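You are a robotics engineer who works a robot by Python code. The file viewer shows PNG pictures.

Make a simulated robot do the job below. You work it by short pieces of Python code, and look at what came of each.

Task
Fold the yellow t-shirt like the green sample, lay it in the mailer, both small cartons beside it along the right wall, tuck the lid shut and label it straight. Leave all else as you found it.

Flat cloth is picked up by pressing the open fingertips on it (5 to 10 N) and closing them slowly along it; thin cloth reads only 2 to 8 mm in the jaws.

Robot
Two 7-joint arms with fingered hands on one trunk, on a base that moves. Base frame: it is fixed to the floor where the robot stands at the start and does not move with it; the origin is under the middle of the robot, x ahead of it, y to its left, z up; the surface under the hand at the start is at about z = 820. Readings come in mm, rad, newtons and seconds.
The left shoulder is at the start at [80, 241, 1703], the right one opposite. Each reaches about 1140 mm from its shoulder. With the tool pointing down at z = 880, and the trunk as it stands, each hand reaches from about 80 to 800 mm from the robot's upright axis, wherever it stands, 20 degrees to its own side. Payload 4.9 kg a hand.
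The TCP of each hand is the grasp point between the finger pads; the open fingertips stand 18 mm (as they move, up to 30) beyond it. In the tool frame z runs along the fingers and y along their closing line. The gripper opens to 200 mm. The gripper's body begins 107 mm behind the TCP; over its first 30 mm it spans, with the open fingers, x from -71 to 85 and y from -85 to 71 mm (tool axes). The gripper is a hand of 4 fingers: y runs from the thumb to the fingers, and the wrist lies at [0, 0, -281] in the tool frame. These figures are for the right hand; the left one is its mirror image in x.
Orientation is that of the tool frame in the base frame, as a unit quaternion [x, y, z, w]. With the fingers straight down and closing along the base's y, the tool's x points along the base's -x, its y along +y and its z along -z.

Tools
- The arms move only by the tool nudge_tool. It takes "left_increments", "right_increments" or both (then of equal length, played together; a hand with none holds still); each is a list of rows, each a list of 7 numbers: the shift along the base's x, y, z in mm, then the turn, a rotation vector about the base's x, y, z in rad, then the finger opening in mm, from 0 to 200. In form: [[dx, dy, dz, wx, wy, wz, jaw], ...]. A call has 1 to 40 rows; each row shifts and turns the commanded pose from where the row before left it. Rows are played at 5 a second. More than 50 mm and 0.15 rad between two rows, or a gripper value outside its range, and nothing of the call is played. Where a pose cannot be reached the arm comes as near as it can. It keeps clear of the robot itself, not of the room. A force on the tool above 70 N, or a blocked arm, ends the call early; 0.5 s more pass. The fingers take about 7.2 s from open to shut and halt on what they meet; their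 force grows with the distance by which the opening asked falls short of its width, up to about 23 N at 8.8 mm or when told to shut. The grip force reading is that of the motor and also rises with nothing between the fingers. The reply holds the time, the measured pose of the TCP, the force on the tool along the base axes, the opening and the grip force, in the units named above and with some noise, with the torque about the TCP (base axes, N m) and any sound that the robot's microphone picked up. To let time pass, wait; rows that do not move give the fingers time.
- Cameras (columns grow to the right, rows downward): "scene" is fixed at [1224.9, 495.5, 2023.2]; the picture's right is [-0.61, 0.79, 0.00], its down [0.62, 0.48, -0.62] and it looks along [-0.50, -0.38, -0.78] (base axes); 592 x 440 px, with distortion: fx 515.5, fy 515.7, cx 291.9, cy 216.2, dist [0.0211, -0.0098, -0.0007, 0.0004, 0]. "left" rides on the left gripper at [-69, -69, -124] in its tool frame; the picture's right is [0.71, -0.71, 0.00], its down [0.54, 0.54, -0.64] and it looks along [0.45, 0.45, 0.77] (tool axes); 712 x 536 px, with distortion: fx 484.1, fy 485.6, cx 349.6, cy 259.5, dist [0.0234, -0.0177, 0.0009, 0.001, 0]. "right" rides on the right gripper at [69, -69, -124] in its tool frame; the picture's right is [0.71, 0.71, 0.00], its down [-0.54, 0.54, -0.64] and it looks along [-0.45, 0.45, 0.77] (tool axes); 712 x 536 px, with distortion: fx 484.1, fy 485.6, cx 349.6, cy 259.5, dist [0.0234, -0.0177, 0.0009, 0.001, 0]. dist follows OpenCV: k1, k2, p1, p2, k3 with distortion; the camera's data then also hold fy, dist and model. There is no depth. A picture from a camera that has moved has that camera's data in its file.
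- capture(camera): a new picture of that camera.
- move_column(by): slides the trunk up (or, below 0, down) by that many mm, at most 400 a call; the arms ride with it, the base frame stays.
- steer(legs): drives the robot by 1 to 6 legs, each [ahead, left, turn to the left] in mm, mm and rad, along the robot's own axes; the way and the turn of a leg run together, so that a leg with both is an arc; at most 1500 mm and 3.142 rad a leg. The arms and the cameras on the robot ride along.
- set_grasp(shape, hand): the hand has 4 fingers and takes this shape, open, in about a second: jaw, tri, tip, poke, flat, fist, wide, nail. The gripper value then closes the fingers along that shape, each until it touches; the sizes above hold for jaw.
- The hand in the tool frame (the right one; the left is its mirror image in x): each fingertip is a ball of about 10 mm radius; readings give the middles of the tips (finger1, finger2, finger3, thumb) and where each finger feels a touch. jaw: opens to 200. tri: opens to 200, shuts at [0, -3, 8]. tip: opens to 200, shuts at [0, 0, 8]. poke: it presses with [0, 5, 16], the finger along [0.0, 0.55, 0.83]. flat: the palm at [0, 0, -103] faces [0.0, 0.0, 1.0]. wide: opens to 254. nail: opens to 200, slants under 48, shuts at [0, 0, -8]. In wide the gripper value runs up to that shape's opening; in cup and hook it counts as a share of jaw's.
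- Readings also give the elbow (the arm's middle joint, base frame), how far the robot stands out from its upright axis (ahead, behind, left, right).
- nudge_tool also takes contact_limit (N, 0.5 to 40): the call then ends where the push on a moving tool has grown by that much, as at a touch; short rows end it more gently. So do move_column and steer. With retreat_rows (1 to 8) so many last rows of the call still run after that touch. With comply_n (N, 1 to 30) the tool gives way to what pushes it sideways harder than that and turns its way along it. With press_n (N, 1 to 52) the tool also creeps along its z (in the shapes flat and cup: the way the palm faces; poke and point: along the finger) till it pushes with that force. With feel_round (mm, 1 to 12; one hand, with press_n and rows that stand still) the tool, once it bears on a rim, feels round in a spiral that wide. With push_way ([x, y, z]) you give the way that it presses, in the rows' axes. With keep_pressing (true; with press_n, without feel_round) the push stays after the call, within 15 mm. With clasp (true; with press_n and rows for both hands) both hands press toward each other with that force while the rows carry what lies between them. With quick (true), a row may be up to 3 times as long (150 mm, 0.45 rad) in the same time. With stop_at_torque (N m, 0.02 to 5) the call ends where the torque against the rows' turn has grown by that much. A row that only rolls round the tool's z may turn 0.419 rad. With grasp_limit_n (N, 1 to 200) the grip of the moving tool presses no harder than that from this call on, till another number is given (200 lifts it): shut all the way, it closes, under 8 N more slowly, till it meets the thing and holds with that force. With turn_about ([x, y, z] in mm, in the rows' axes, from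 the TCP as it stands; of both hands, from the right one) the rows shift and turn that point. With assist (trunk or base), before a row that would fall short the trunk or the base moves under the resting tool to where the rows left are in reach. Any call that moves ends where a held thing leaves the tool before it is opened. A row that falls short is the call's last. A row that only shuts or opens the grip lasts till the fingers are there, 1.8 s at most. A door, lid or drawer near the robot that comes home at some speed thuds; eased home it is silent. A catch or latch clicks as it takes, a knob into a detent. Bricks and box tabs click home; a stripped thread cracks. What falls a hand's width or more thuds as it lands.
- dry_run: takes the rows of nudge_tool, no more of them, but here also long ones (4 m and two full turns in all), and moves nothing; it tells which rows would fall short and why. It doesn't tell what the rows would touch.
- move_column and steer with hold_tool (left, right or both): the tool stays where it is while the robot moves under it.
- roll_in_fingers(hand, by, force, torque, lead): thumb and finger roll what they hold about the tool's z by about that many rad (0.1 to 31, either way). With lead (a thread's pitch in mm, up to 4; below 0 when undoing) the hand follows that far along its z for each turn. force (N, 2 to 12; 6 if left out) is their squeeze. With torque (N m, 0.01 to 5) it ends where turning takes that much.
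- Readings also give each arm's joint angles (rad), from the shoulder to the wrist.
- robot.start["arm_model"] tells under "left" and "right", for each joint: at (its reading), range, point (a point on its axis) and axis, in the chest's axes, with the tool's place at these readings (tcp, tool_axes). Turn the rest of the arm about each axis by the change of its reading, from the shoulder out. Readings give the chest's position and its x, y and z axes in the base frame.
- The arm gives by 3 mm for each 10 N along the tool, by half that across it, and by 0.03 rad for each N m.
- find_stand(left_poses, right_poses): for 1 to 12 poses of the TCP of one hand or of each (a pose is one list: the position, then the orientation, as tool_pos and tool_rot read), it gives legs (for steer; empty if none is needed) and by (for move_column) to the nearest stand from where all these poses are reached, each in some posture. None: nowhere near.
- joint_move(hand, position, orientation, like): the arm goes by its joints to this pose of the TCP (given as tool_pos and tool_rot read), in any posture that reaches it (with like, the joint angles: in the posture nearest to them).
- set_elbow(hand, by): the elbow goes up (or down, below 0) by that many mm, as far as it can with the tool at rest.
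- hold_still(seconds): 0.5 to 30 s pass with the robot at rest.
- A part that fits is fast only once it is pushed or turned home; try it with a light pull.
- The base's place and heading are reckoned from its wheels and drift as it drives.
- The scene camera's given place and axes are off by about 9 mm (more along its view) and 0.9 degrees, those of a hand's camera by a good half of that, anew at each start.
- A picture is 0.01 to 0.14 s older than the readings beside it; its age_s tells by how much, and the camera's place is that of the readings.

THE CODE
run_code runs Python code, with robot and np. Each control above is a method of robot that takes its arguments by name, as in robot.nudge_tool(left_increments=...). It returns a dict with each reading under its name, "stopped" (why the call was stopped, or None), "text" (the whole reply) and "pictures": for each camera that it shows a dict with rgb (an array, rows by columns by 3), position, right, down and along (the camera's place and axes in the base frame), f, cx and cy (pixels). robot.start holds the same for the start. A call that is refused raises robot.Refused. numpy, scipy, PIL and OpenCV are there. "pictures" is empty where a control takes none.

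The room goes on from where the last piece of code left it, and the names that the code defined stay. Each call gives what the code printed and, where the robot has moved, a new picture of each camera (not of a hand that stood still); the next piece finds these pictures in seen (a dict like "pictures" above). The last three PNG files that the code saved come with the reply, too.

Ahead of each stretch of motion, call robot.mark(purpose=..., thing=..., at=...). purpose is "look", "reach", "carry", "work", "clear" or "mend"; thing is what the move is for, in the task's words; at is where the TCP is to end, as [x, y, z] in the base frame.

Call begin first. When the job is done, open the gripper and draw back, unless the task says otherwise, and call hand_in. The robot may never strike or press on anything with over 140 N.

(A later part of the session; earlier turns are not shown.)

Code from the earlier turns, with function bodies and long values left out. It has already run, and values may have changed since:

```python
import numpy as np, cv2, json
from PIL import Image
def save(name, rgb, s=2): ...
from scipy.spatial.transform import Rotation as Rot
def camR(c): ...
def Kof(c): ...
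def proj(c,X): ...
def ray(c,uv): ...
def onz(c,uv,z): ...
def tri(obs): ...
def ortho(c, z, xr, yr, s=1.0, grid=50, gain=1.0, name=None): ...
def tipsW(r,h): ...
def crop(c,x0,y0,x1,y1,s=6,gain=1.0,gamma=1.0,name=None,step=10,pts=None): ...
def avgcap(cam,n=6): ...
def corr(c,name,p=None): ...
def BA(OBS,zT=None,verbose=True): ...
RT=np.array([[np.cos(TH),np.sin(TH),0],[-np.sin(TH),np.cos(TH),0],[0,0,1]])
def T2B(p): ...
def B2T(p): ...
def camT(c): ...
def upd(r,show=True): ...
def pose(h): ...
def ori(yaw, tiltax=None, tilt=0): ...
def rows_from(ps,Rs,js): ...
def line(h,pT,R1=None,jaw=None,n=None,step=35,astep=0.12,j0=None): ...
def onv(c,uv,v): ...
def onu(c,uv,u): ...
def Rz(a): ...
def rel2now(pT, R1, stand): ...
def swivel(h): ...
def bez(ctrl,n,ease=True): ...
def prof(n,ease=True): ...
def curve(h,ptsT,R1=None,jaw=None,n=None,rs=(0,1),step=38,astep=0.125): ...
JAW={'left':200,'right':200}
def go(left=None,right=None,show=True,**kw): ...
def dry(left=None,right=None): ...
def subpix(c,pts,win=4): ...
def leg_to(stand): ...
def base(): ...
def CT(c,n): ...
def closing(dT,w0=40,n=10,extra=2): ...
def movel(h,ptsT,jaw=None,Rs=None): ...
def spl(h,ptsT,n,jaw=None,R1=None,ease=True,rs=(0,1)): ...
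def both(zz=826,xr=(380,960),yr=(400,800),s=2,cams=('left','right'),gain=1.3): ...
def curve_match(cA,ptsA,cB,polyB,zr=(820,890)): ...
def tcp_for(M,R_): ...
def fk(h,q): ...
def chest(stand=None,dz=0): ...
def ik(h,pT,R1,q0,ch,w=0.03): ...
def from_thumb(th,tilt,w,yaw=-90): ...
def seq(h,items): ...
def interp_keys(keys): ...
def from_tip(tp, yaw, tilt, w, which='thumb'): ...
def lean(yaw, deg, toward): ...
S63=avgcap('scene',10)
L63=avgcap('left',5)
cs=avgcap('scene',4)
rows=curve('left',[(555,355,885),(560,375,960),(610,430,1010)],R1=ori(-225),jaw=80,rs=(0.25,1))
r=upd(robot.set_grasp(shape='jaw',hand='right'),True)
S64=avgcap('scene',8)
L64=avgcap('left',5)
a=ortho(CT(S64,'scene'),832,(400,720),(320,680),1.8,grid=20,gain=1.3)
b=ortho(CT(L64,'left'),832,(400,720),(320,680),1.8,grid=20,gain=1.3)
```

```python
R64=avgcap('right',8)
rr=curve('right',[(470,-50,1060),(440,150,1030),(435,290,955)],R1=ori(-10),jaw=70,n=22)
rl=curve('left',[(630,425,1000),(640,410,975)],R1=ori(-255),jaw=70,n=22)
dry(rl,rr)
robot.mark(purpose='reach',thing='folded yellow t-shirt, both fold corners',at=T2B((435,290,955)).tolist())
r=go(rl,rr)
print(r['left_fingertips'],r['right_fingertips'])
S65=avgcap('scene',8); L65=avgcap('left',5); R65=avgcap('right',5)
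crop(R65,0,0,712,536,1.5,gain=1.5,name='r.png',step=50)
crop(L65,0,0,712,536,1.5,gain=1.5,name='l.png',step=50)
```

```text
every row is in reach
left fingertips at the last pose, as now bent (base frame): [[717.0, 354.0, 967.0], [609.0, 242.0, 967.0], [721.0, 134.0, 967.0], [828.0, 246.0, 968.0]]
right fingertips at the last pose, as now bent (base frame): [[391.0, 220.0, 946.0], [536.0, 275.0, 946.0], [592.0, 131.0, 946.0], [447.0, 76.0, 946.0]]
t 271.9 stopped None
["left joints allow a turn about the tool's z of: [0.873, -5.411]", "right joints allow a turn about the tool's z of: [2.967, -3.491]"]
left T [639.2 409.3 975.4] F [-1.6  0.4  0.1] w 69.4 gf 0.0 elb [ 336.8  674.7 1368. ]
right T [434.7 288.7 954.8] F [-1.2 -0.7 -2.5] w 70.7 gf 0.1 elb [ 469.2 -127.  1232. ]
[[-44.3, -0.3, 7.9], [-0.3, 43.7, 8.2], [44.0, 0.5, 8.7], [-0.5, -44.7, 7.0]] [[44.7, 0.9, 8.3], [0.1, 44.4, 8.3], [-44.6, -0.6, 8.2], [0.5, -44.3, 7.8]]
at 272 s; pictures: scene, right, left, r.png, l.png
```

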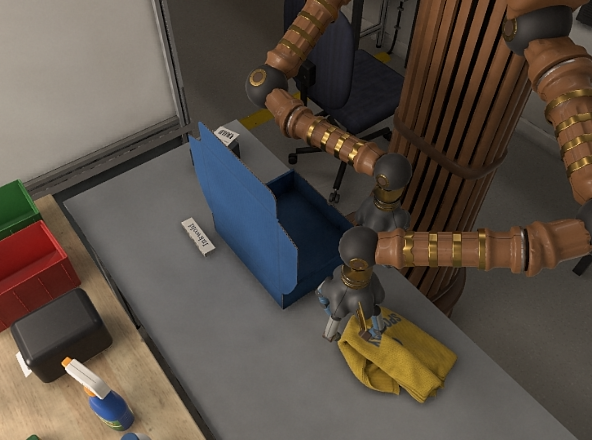

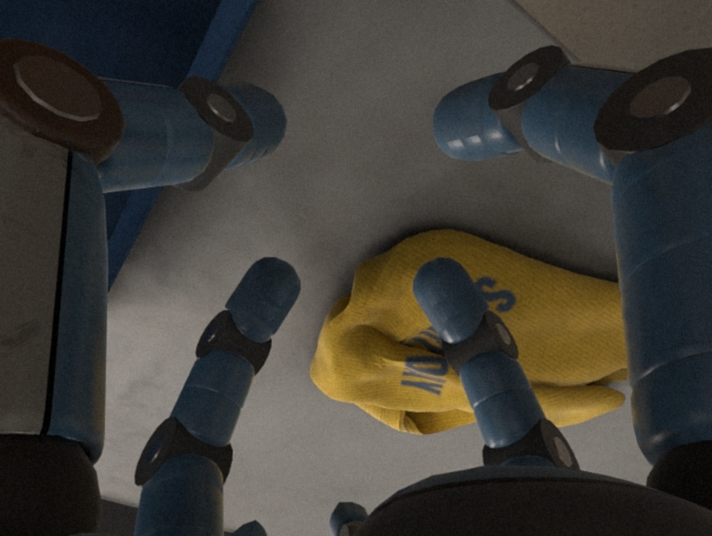

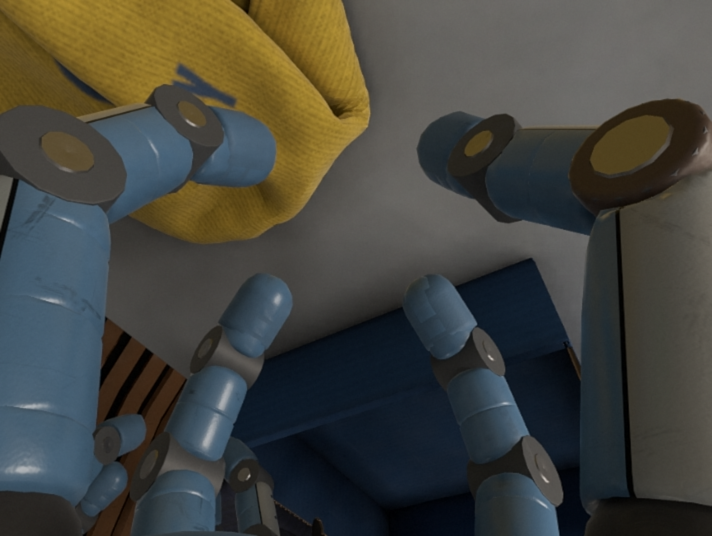

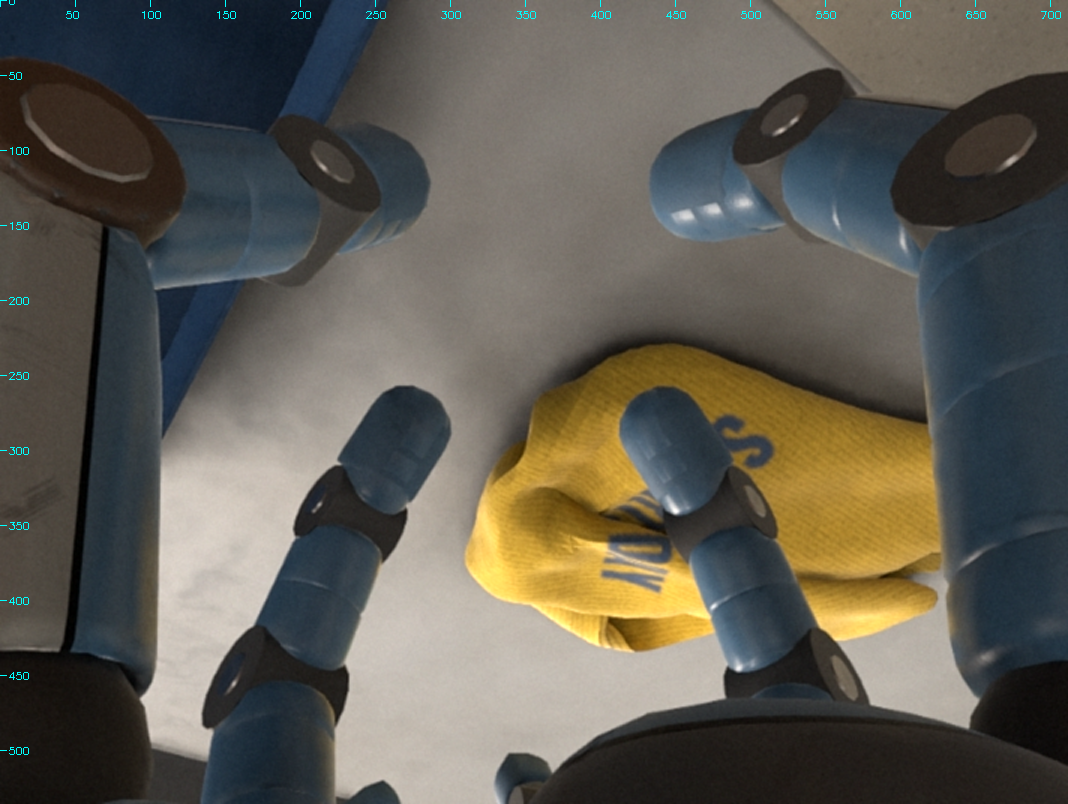

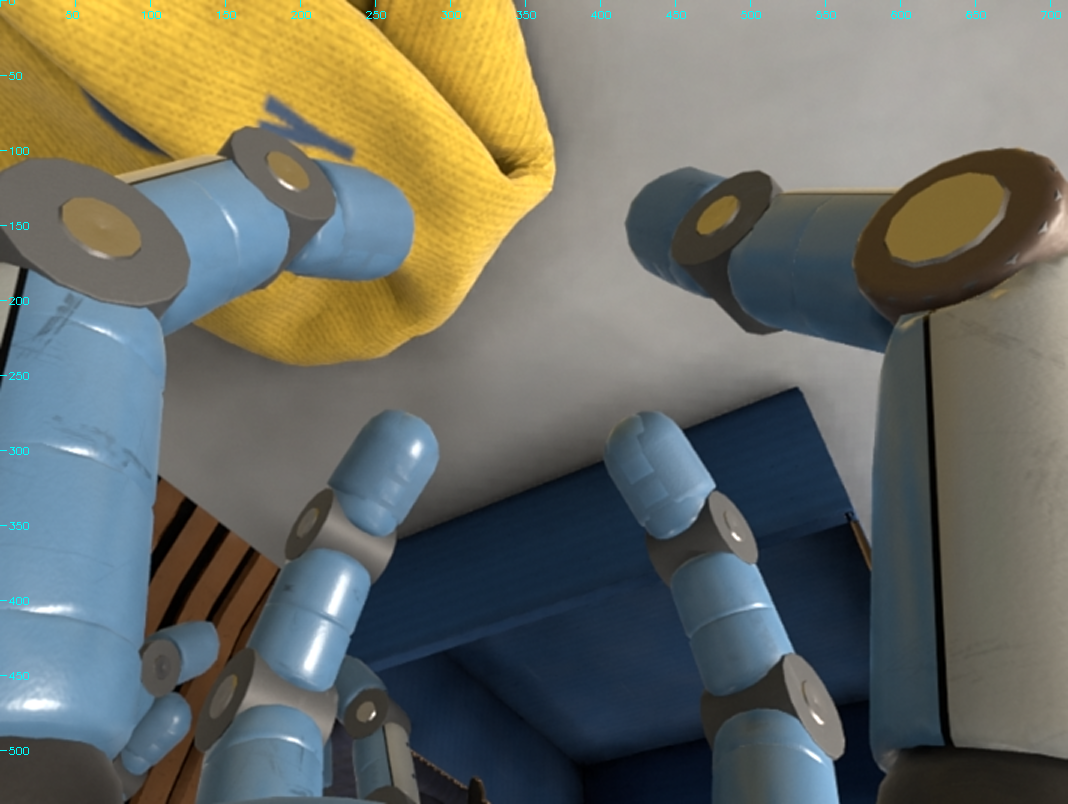

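```python
cS=CT(S64,'scene'); cL=CT(L65,'left'); cL4=CT(L64,'left'); cR=CT(R65,'right')
print(tri([(cL,(338,117)),(cL4,(386,124))]))
a=ortho(cL,835,(560,700),(330,470),4,grid=10,gain=1.4)
b=ortho(cL4,835,(560,700),(330,470),4,grid=10,gain=1.6)
Image.fromarray(np.concatenate([a,b],1)).save('o1.png')
a=ortho(cS,835,(440,700),(330,470),3.5,grid=10,gain=1.3)
b=ortho(cR,835,(440,700),(330,470),3.5,grid=10,gain=1.6)
Image.fromarray(np.concatenate([a,b],1)).save('o2.png')
```

```text
(array([632.2, 408.1, 862.2]), [0.6, 0.6])
at 272 s; pictures: o1.png, o2.png
```

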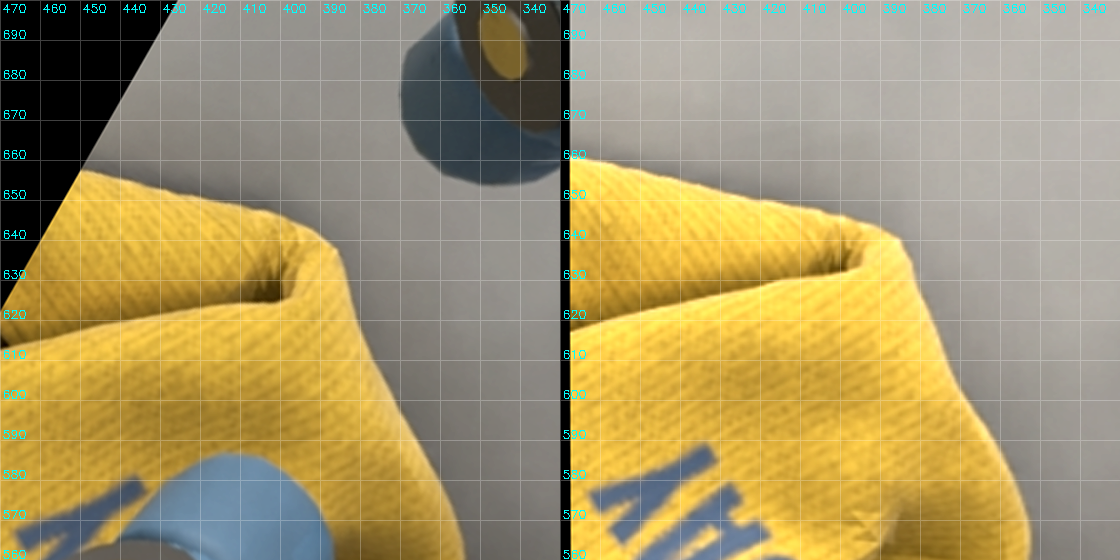

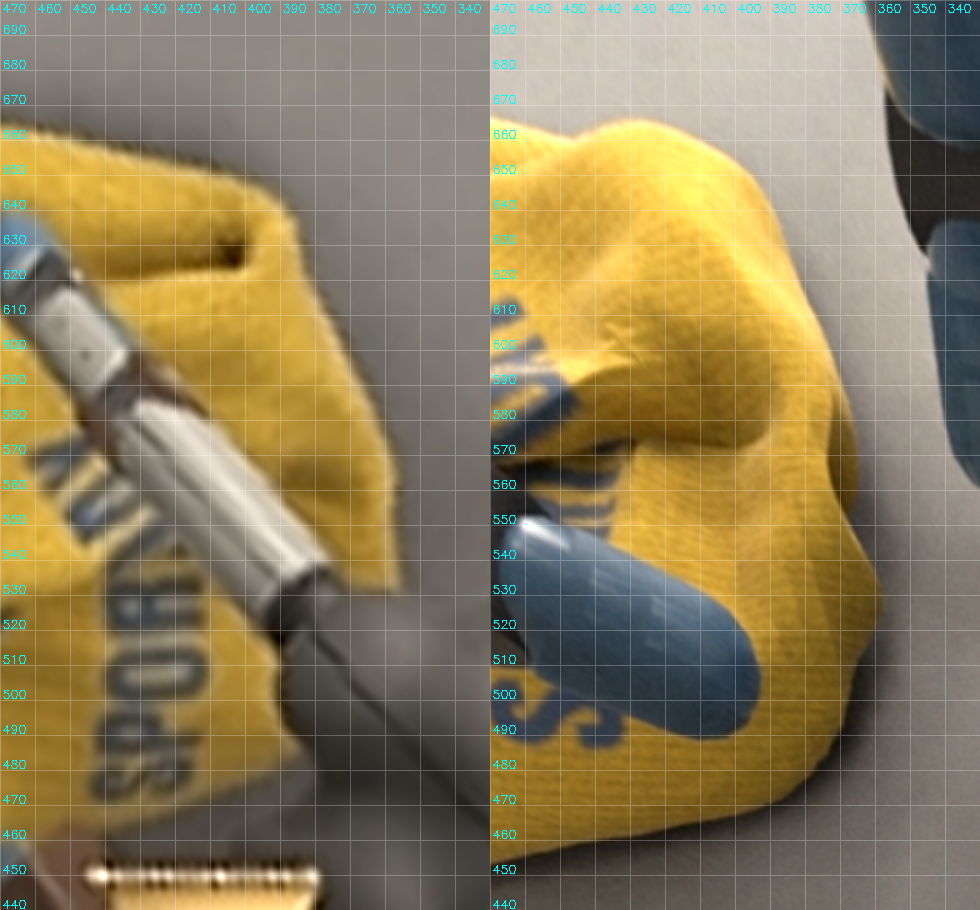

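```python
rl=curve('left',[(623,403,930),(623,404,846)],R1=ori(-250),jaw=64,n=7,rs=(0,0.6))
robot.mark(purpose='reach',thing='folded yellow t-shirt, far fold corner',at=T2B((623,404,840)).tolist())
r=go(rl,show=False)
r=go([[0,0,0,0,0,0,64]]*6,press_n=8)
print([np.round(B2T(p),1) for p in tipsW(r,'left')]); print({k:v for k,v in r.items() if 'touch' in k})
```

```text
t 275.1 stopped None
["left joints allow a turn about the tool's z of: [1.047, -5.76]"]
left T [623.3 404.  844.9] F [-1.3  1.1  7.1] w 62.4 gf 0.1 elb [ 332.1  647.8 1294. ]
right T [434.6 288.7 954.7] F [-2.  -1.2 -3.3] w 70.7 gf 0.0 elb [ 470.  -125.8 1232. ]
[array([609.5, 443.5, 837.6]), array([583. , 389.9, 836.6]), array([636.8, 364.7, 836.4]), array([662.3, 418. , 835.3])]
{}
at 275 s; pictures: scene, left
```

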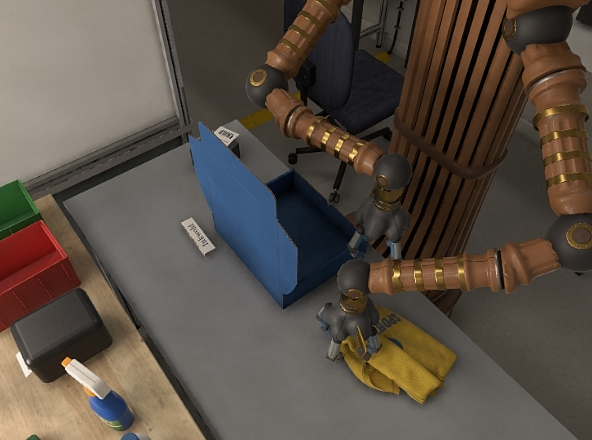

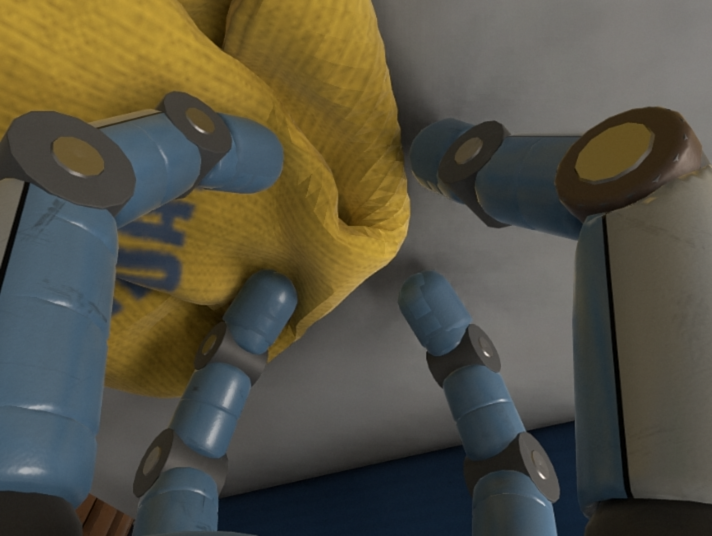

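```python
rows=[[0,0,0,0,0,0,64]]*2+[[0,0,0,0,0,0,float(w)] for w in np.linspace(64,0,14)[1:]]+[[0,0,0,0,0,0,0]]*2
r=go(rows,press_n=8)
print([np.round(B2T(p),1) for p in tipsW(r,'left')]); print(r['left_fingertips'])
```

```text
t 280.5 stopped None
["left joints allow a turn about the tool's z of: [1.047, -5.76]"]
left T [623.2 404.3 839.6] F [-2.   1.4  8.3] w 30.9 gf 23.8 elb [ 331.1  647.5 1290. ]
right T [434.9 288.8 954.1] F [ 0.9 -0.6 -2.1] w 70.7 gf 0.1 elb [ 470.  -125.8 1231. ]
[array([619.4, 417.9, 837.8]), array([609. , 399.2, 837.1]), array([628.7, 390.2, 837.5]), array([638.1, 410. , 836.2])]
[[-14.1, -1.0, 1.9], [0.0, 15.1, 2.5], [15.1, -0.4, 2.0], [-0.4, -15.9, 3.4]]
at 281 s; pictures: scene, left
```

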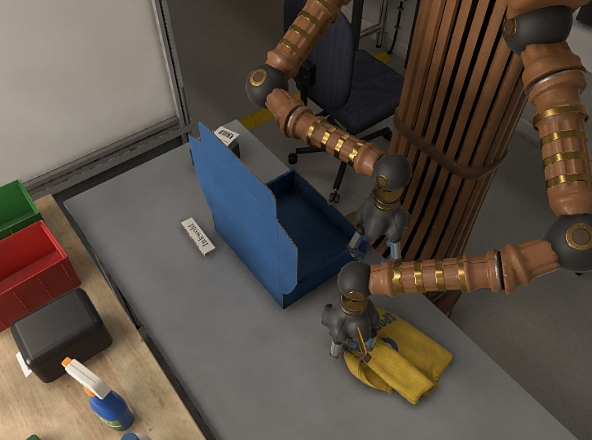

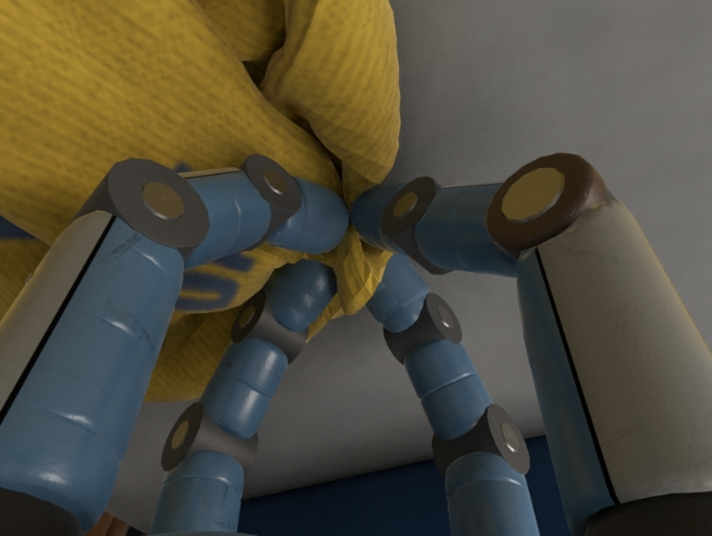

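```python
rl=spl('left',[(632,404,862),(670,404,872),(715,408,875)],12)
robot.mark(purpose='mend',thing='folded yellow t-shirt (draw the fold straight)',at=T2B((715,408,875)).tolist())
r=go(rl)
S66=avgcap('scene',8); R66=avgcap('right',5)
a=ortho(CT(S66,'scene'),835,(420,780),(300,680),1.8,grid=20,gain=1.3)
b=ortho(CT(R66,'right'),835,(420,780),(300,680),1.8,grid=20,gain=1.5)
Image.fromarray(np.concatenate([a,b],1)).save('o1.png')
crop(R66,250,180,660,480,2.5,gain=1.5,name='r.png',step=50)
```

```text
t 283.6 stopped None
["left joints allow a turn about the tool's z of: [0.873, -5.76]"]
left T [715.  407.6 872.5] F [-2.8 -0.2 -0.7] w 30.7 gf 23.2 elb [ 385.1  612.5 1308. ]
right T [434.9 288.9 953.9] F [ 0.9 -0.6 -2.1] w 70.7 gf 0.1 elb [ 470.  -125.8 1231. ]
at 285 s; pictures: scene, left, o1.png, r.png
```

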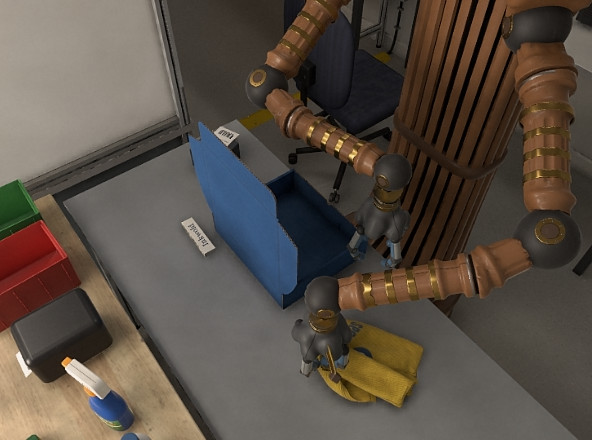

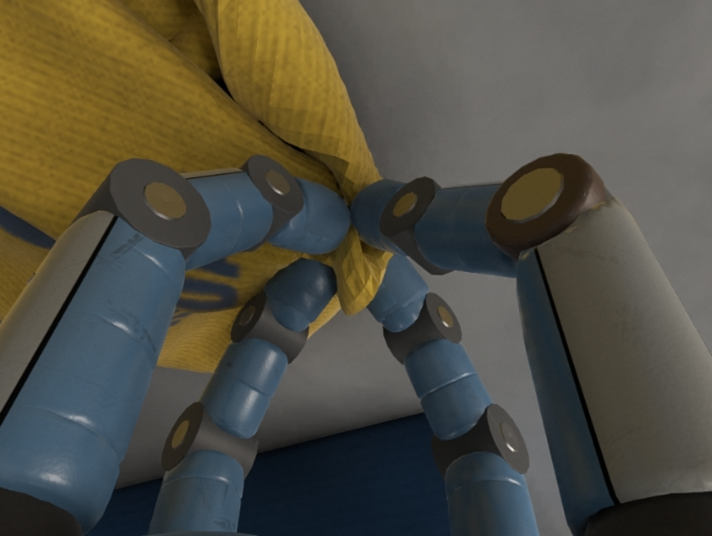

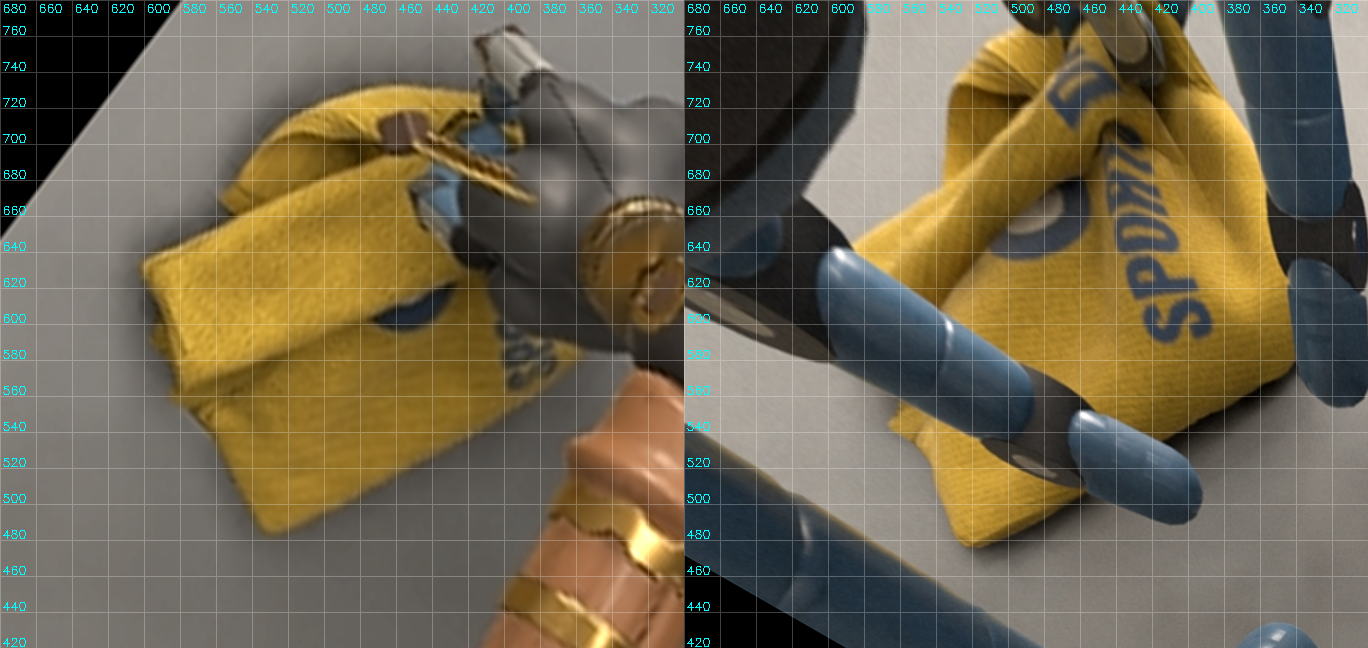

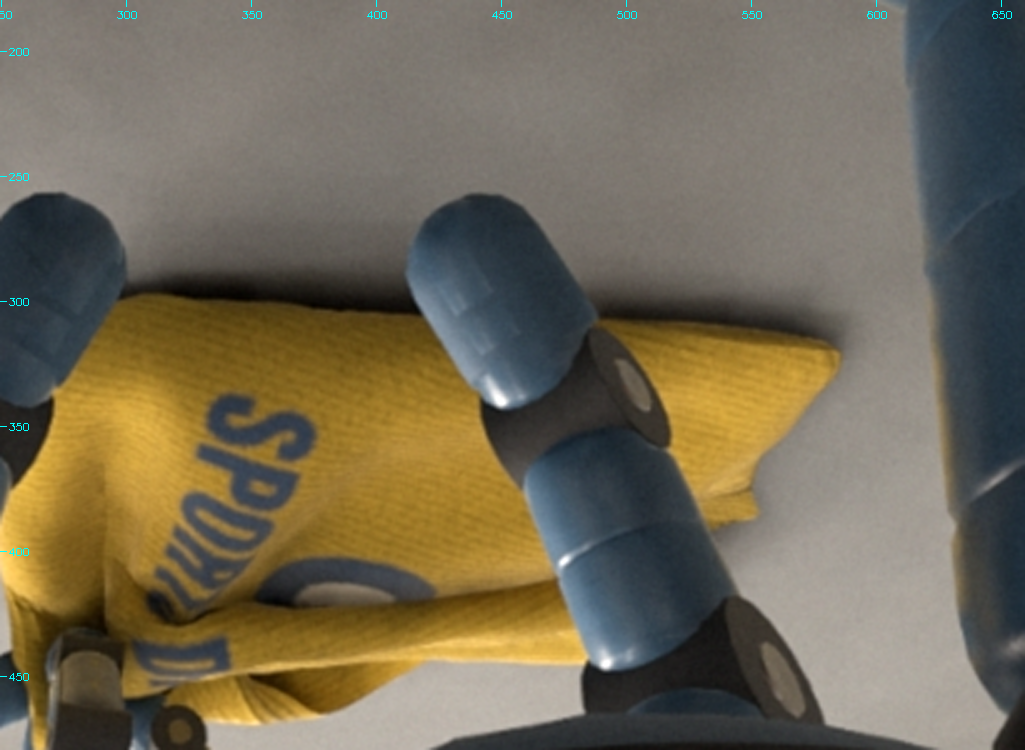

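```python
Rl=lean(-250,22,(0.9,0.44))
rl=curve('left',[(722,411,872)],R1=Rl,n=9)
rr=curve('right',[(500,320,965),(560,345,925)],R1=ori(25),jaw=64,n=9)
dry(rl,rr)
robot.mark(purpose='reach',thing='folded yellow t-shirt, near fold corner',at=T2B((560,345,925)).tolist())
r=go(rl,rr)
S67=avgcap('scene',8); R67=avgcap('right',5)
a=ortho(CT(S67,'scene'),835,(460,780),(260,600),2,grid=20,gain=1.3)
b=ortho(CT(R67,'right'),835,(460,780),(260,600),2,grid=20,gain=1.5)
Image.fromarray(np.concatenate([a,b],1)).save('o1.png')
crop(R67,100,0,660,480,2,gain=1.5,name='r.png',step=50)
```

```text
every row is in reach
left fingertips at the last pose, as now bent (base frame): [[799.0, 238.0, 870.0], [785.0, 224.0, 876.0], [800.0, 211.0, 870.0], [813.0, 227.0, 863.0]]
right fingertips at the last pose, as now bent (base frame): [[582.0, 191.0, 917.0], [618.0, 243.0, 917.0], [670.0, 209.0, 917.0], [635.0, 156.0, 917.0]]
t 288.4 stopped None
["left joints allow a turn about the tool's z of: [0.349, -5.585]", "right joints allow a turn about the tool's z of: [3.84, -2.443]"]
left T [722.2 410.2 871.6] F [-2.1  0.4 -0.1] w 30.4 gf 22.6 elb [ 436.4  542.7 1292. ]
right T [560.4 344.8 924.7] F [ 0.5 -1.3 -0.6] w 63.2 gf 0.0 elb [ 483.   -61.8 1278. ]
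at 288 s; pictures: scene, right, left, o1.png, r.png
```

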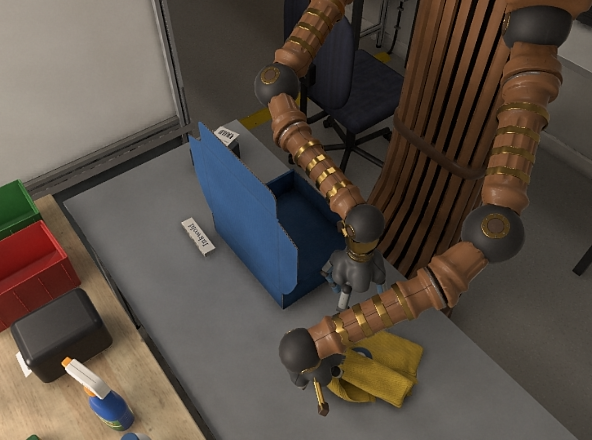

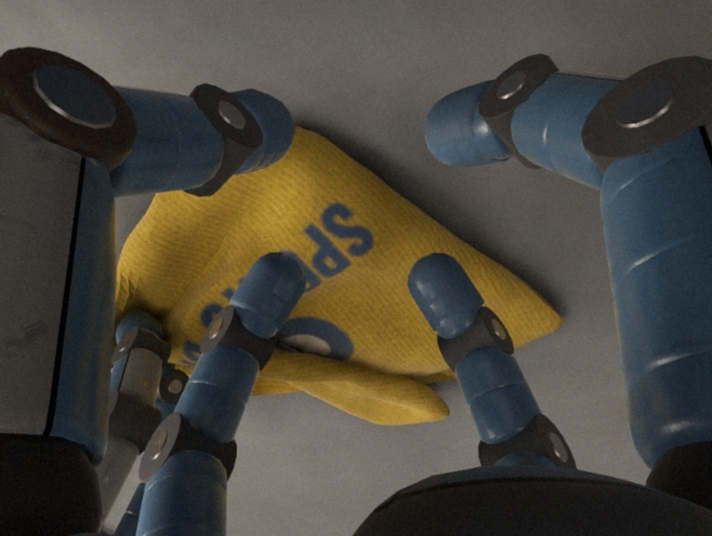

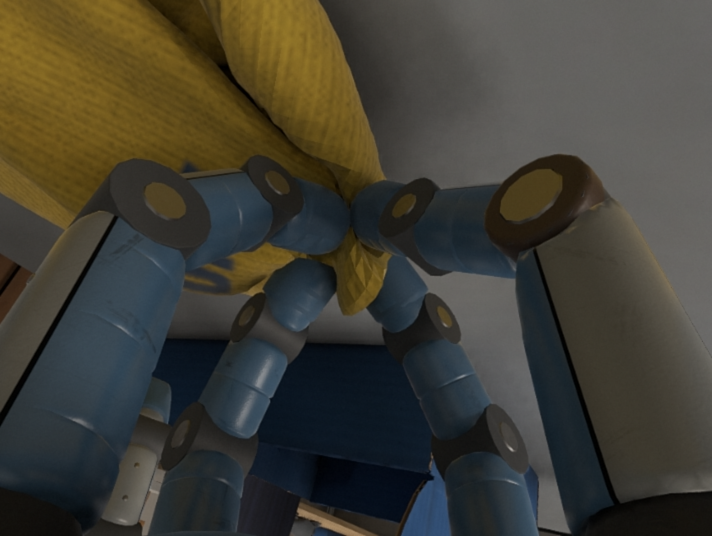

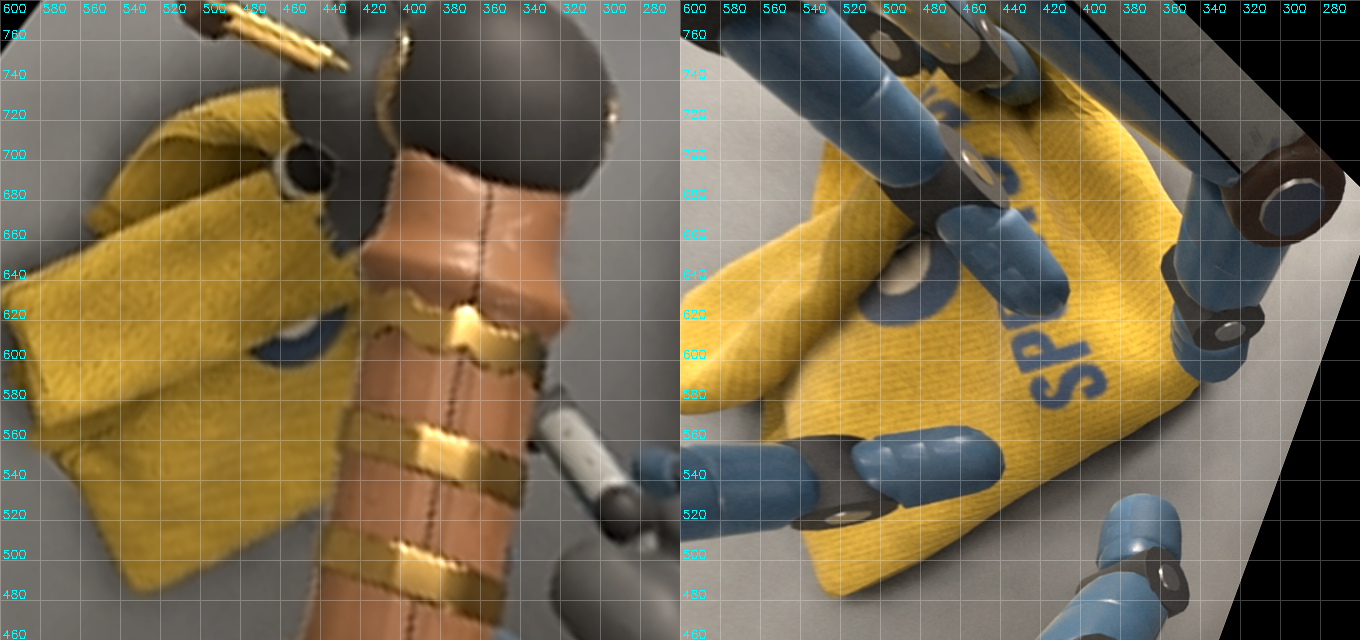

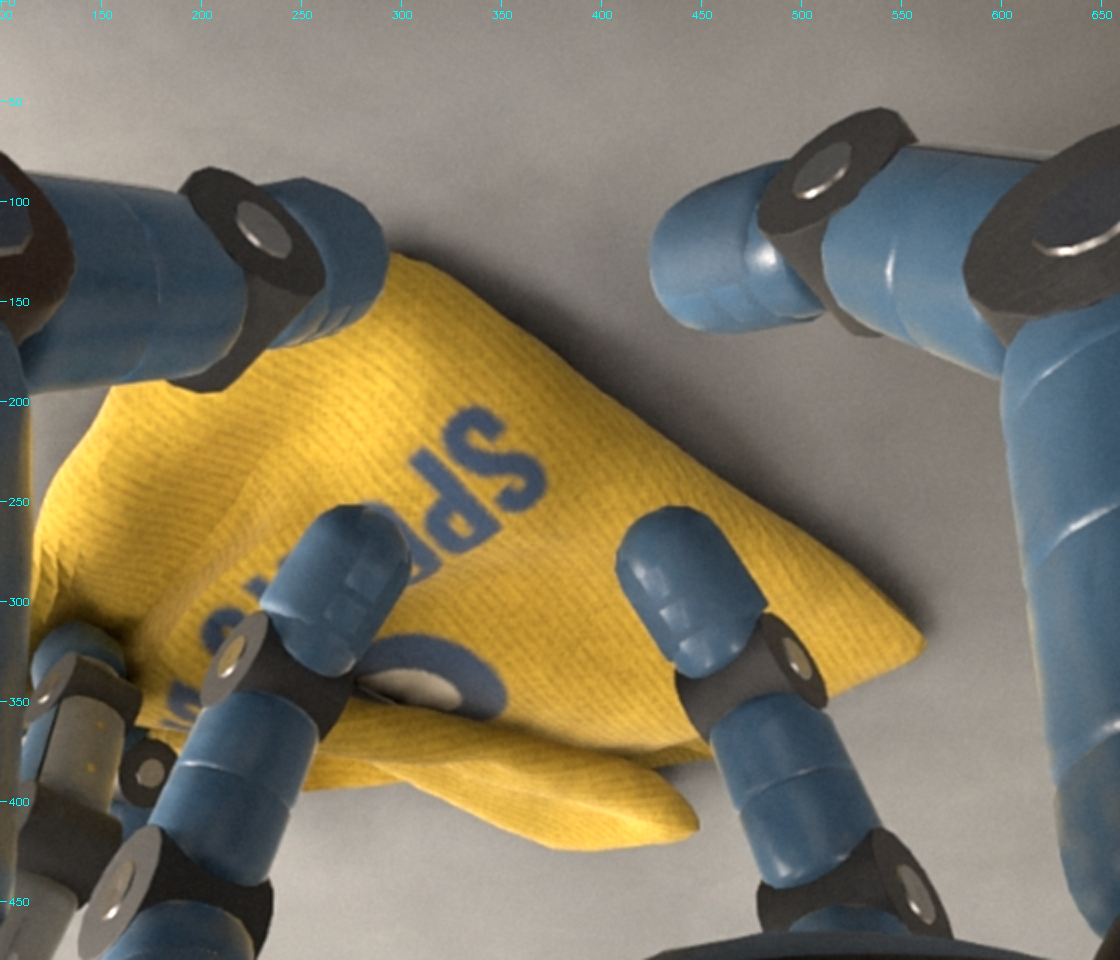

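```python
rr=curve('right',[(592,360,905),(595,362,846)],n=6)
t=dry(None,rr)
robot.mark(purpose='reach',thing='folded yellow t-shirt, near fold corner',at=T2B((595,362,840)).tolist())
r=go(None,rr,show=False)
r=go(None,[[0,0,0,0,0,0,64]]*6,press_n=8)
print([np.round(B2T(p),1) for p in tipsW(r,'right')])
```

```text
every row is in reach
right fingertips at the last pose, as now bent (base frame): [[623.0, 201.0, 839.0], [656.0, 249.0, 839.0], [705.0, 217.0, 839.0], [672.0, 167.0, 839.0]]
t 291.8 stopped None
["right joints allow a turn about the tool's z of: [3.84, -2.269]"]
left T [721.8 410.5 871.6] F [-2.1  0.2 -0.7] w 30.4 gf 22.9 elb [ 436.4  542.7 1292. ]
right T [595.4 363.6 844.4] F [-0.5 -0.4  8.1] w 63.7 gf 0.0 elb [ 453.5  -13.4 1257. ]
[array([557.1, 346.1, 836.4]), array([577.5, 400.4, 837. ]), array([631.8, 380.7, 836.8]), array([612.5, 325.5, 836. ])]
at 292 s; pictures: scene, right
```

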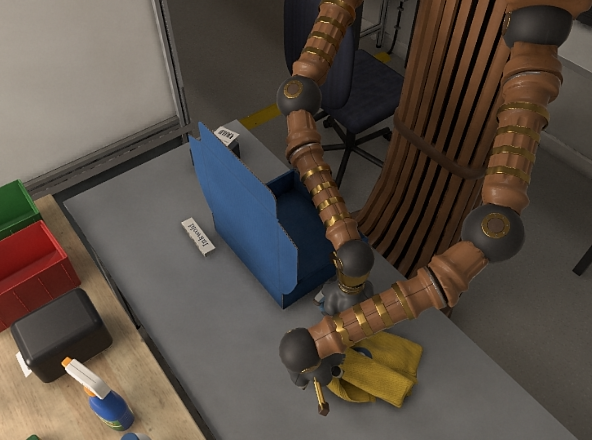

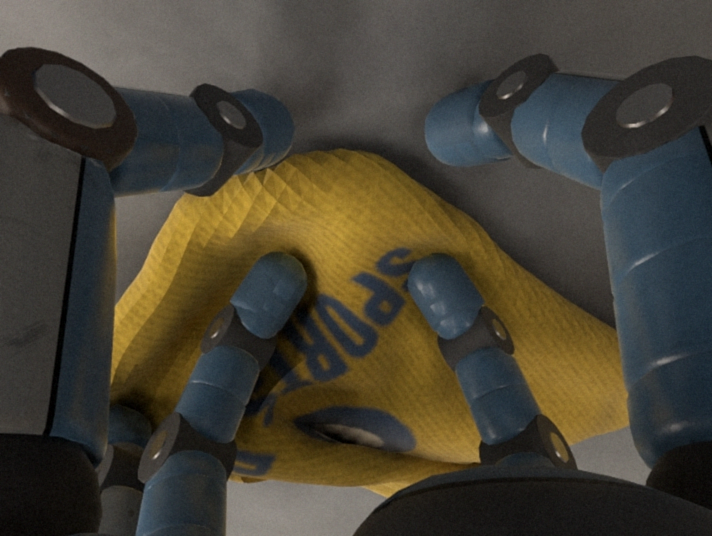

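```python
rows=[[0,0,0,0,0,0,64]]*2+[[0,0,0,0,0,0,float(w)] for w in np.linspace(64,0,14)[1:]]+[[0,0,0,0,0,0,0]]*2
r=go(None,rows,press_n=8)
print([np.round(B2T(p),1) for p in tipsW(r,'right')]); print(r['right_fingertips'])
```

```text
t 298.2 stopped None
["right joints allow a turn about the tool's z of: [3.84, -2.269]"]
left T [721.  410.1 871.3] F [-4.8 -1.4 -1.1] w 29.6 gf 23.1 elb [ 436.4  542.7 1291. ]
right T [596.5 363.1 837.9] F [2.1 2.5 6.4] w 28.6 gf 23.0 elb [ 450.4   -9.1 1255. ]
[array([584.9, 358.2, 836. ]), array([591.1, 374.8, 836.3]), array([610.7, 368.3, 835.6]), array([603.9, 348.4, 834.3])]
[[12.6, 0.4, 1.8], [0.0, 12.8, 1.7], [-15.0, -1.3, 2.4], [-0.4, -16.5, 3.5]]
at 298 s; pictures: scene, right
```

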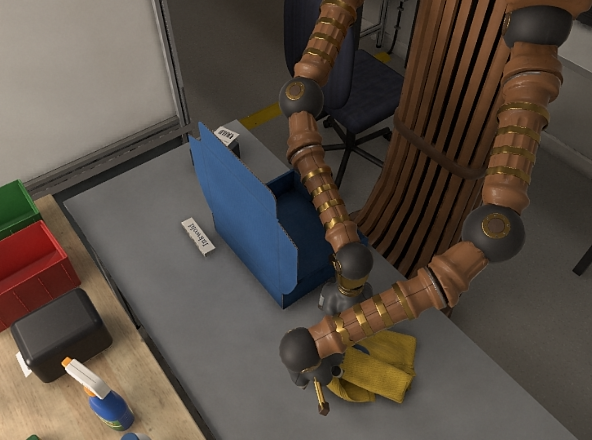

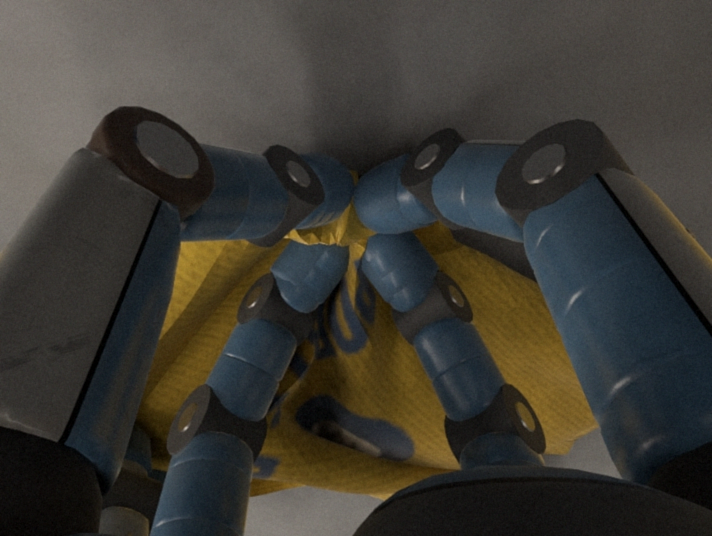

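```python
YL0,YR0=-250-20,25-20
def pairpose(k):
    cu,cv,cz,phi,s,dz,lL,lR,pit=k
    d=np.array([np.cos(np.radians(phi)),np.sin(np.radians(phi)),0]); c=np.array([cu,cv,cz])
    pL=c+d*s/2+[0,0,dz/2]; pR=c-d*s/2-[0,0,dz/2]
    P=Rot.from_rotvec(T2B(-d)*np.radians(pit))   # pit>0: wrists toward the robot when phi=90
    return (pL,P*lean(YL0+phi,lL,d[:2])),(pR,P*lean(YR0+phi,lR,-d[:2]))
from scipy.interpolate import PchipInterpolator
def pairrows(keys,n,jaw=0,wts=None):
    K=np.array(keys,float); dd=np.r_[0,np.cumsum(np.linalg.norm(np.diff(K[:,:3],axis=0),axis=1)+1.5*np.abs(np.diff(K[:,3]))+1e-3)]
    f=PchipInterpolator(dd,K); ks=f(prof(n)*dd[-1])[1:]
    P=[pairpose(k) for k in ks]
    return seq('left',[(p[0][0],p[0][1],jaw) for p in P]),seq('right',[(p[1][0],p[1][1],jaw) for p in P])
pL=B2T(pose('left')[0]); pR=B2T(pose('right')[0]); c=(pL+pR)/2; dv=pL-pR
k0=(*c,np.degrees(np.arctan2(dv[1],dv[0])),np.linalg.norm(dv[:2]),dv[2],22,0,0); print(np.round(k0,1))
print(np.round(pairpose((0,0,0,90,134,0,0,0,30))[0][1].apply([0,0,-281])@RT))
keys=[k0,(652,394,895,23,134,10,21,1,0),(625,420,970,38,134,0,17,5,0),(580,440,1050,62,134,0,13,10,0),(540,440,1125,90,134,0,12,12,0)]
rl,rr=pairrows(keys,22)
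t=dry(rl,rr); KP=keys[-1]
```

```text
[658.8 386.6 854.6  20.7 133.1  33.4  22.    0.    0. ]
[-140.    0.  243.]
every row is in reach
left fingertips at the last pose, as now bent (base frame): [[635.0, 366.0, 1124.0], [643.0, 348.0, 1126.0], [661.0, 359.0, 1124.0], [651.0, 376.0, 1120.0]]
right fingertips at the last pose, as now bent (base frame): [[610.0, 221.0, 1117.0], [599.0, 234.0, 1119.0], [615.0, 247.0, 1121.0], [627.0, 230.0, 1117.0]]
at 298 s; pictures: scene
```

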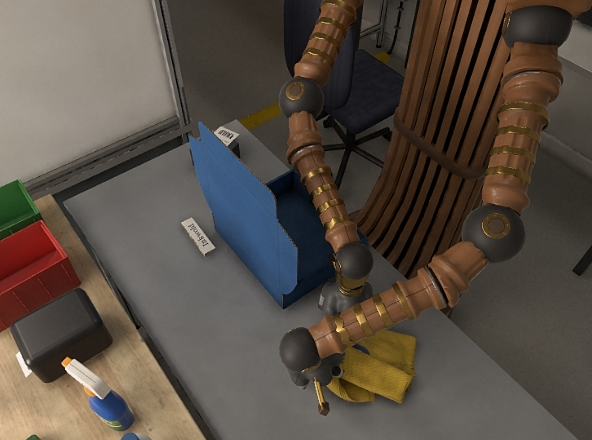

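```python
robot.mark(purpose='carry',thing='folded yellow t-shirt',at=T2B((540,373,1125)).tolist())
r=go(rl,rr)
S68=avgcap('scene',8)
crop(S68,300,230,480,420,5,gain=1.2,name='c1.png')
```

```text
t 303.1 stopped None
["left joints allow a turn about the tool's z of: [1.92, -4.014]", "right joints allow a turn about the tool's z of: [4.887, -1.396]"]
left T [ 541.7  507.8 1125.9] F [-1.  -1.  -1.7] w 29.4 gf 23.0 elb [ 166.   748.8 1413. ]
right T [ 538.4  372.9 1120.7] F [-1.4  1.4 -2.6] w 28.3 gf 23.0 elb [ 528.  -102.2 1382. ]
at 304 s; pictures: scene, right, left, c1.png
```

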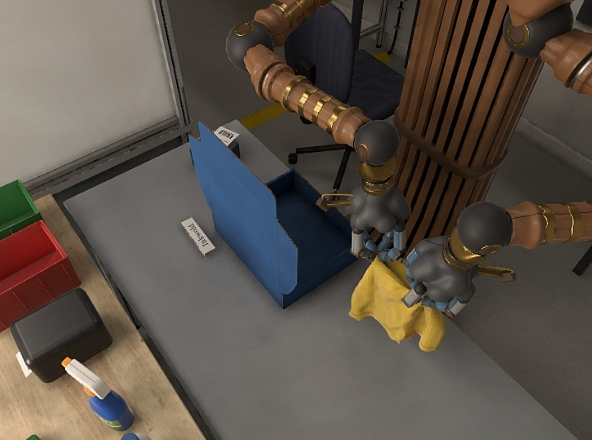

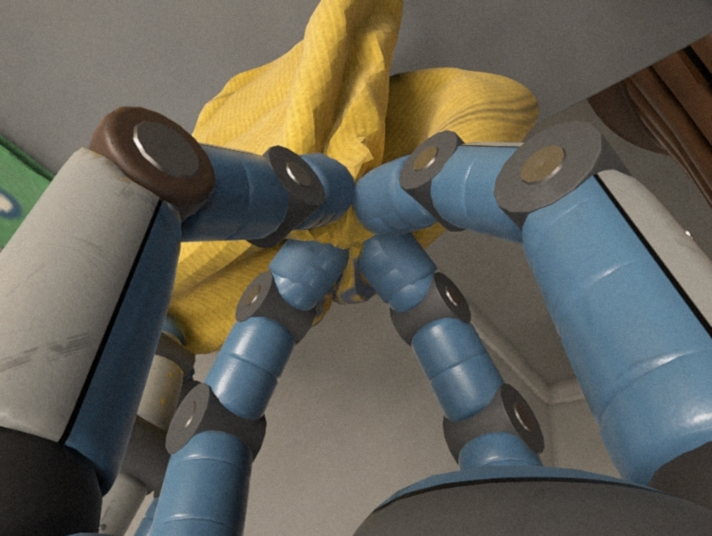

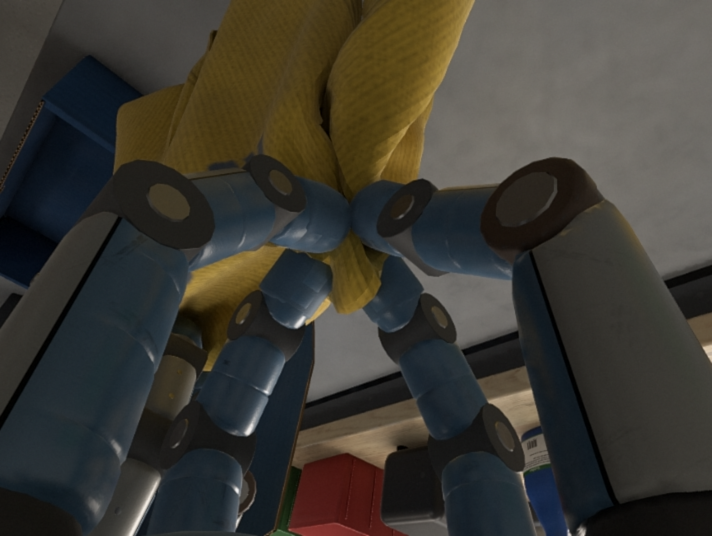

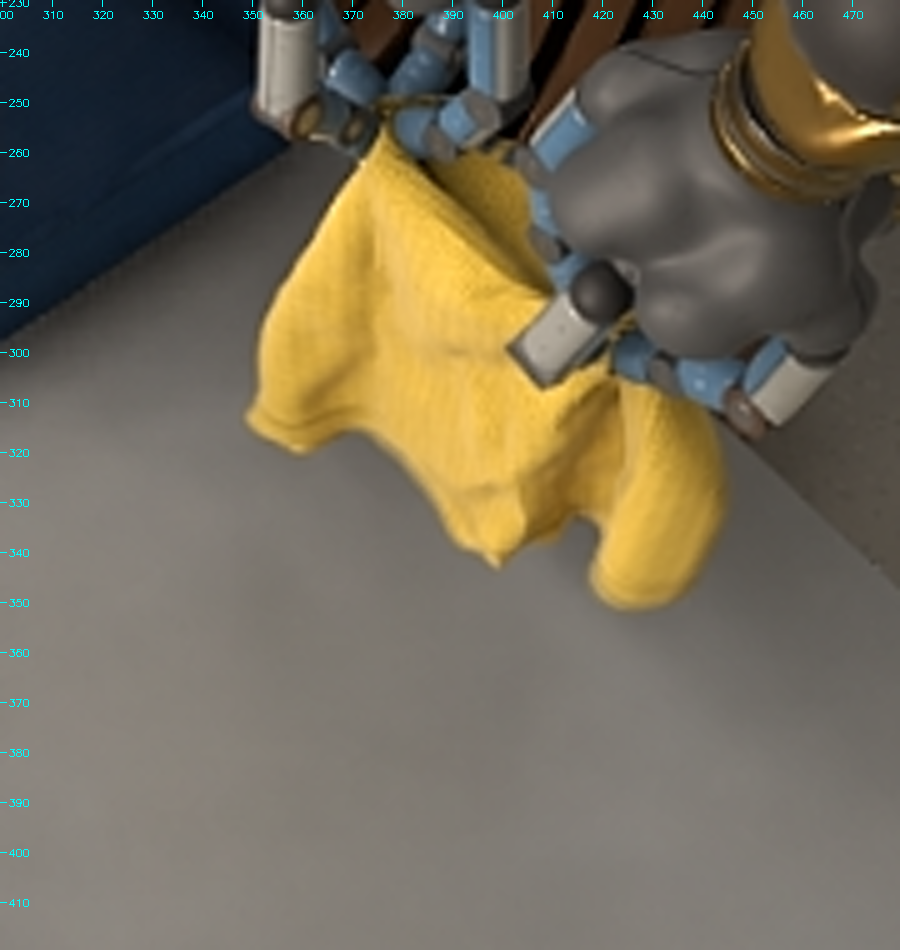

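```python
L68=avgcap('left',5); R68=avgcap('right',5)
cS=CT(S68,'scene'); cL=CT(L68,'left'); cR=CT(R68,'right')
P=[(349,312),(360,319),(372,315),(392,337),(399,342),(413,334),(418,346),(428,351),(438,346)]
for z in (890,905,920): print(z,np.round(onz(cS,P,z)[:,:2]).tolist())
crop(L68,80,0,520,400,2.5,gain=2.0,name='c1.png',step=20)
crop(R68,140,0,580,400,2.5,gain=1.1,name='c2.png',step=20)
for z in (890,920):
    print('L',z,np.round(onz(cL,[(118,105),(214,32),(180,85),(435,110),(420,175)],z)[:,:2]).tolist())
    print('R',z,np.round(onz(cR,[(538,110),(460,68),(390,75),(235,75),(200,110)],z)[:,:2]).tolist())
```

```text
890 [[587.0, 366.0], [579.0, 397.0], [548.0, 407.0], [550.0, 479.0], [545.0, 499.0], [504.0, 504.0], [517.0, 533.0], [507.0, 556.0], [479.0, 562.0]]
905 [[594.0, 371.0], [585.0, 402.0], [554.0, 412.0], [556.0, 483.0], [552.0, 502.0], [511.0, 508.0], [524.0, 537.0], [514.0, 559.0], [487.0, 565.0]]
920 [[600.0, 377.0], [592.0, 407.0], [561.0, 416.0], [563.0, 487.0], [559.0, 506.0], [519.0, 512.0], [531.0, 540.0], [522.0, 562.0], [494.0, 568.0]]
L 890 [[447.0, 264.0], [472.0, 384.0], [475.0, 325.0], [626.0, 466.0], [667.0, 417.0]]
R 890 [[413.0, 349.0], [474.0, 378.0], [499.0, 422.0], [570.0, 520.0], [568.0, 570.0]]
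L 920 [[449.0, 294.0], [472.0, 403.0], [475.0, 349.0], [612.0, 478.0], [650.0, 434.0]]
R 920 [[431.0, 344.0], [486.0, 371.0], [509.0, 410.0], [573.0, 500.0], [572.0, 545.0]]
at 305 s; pictures: c1.png, c2.png
```

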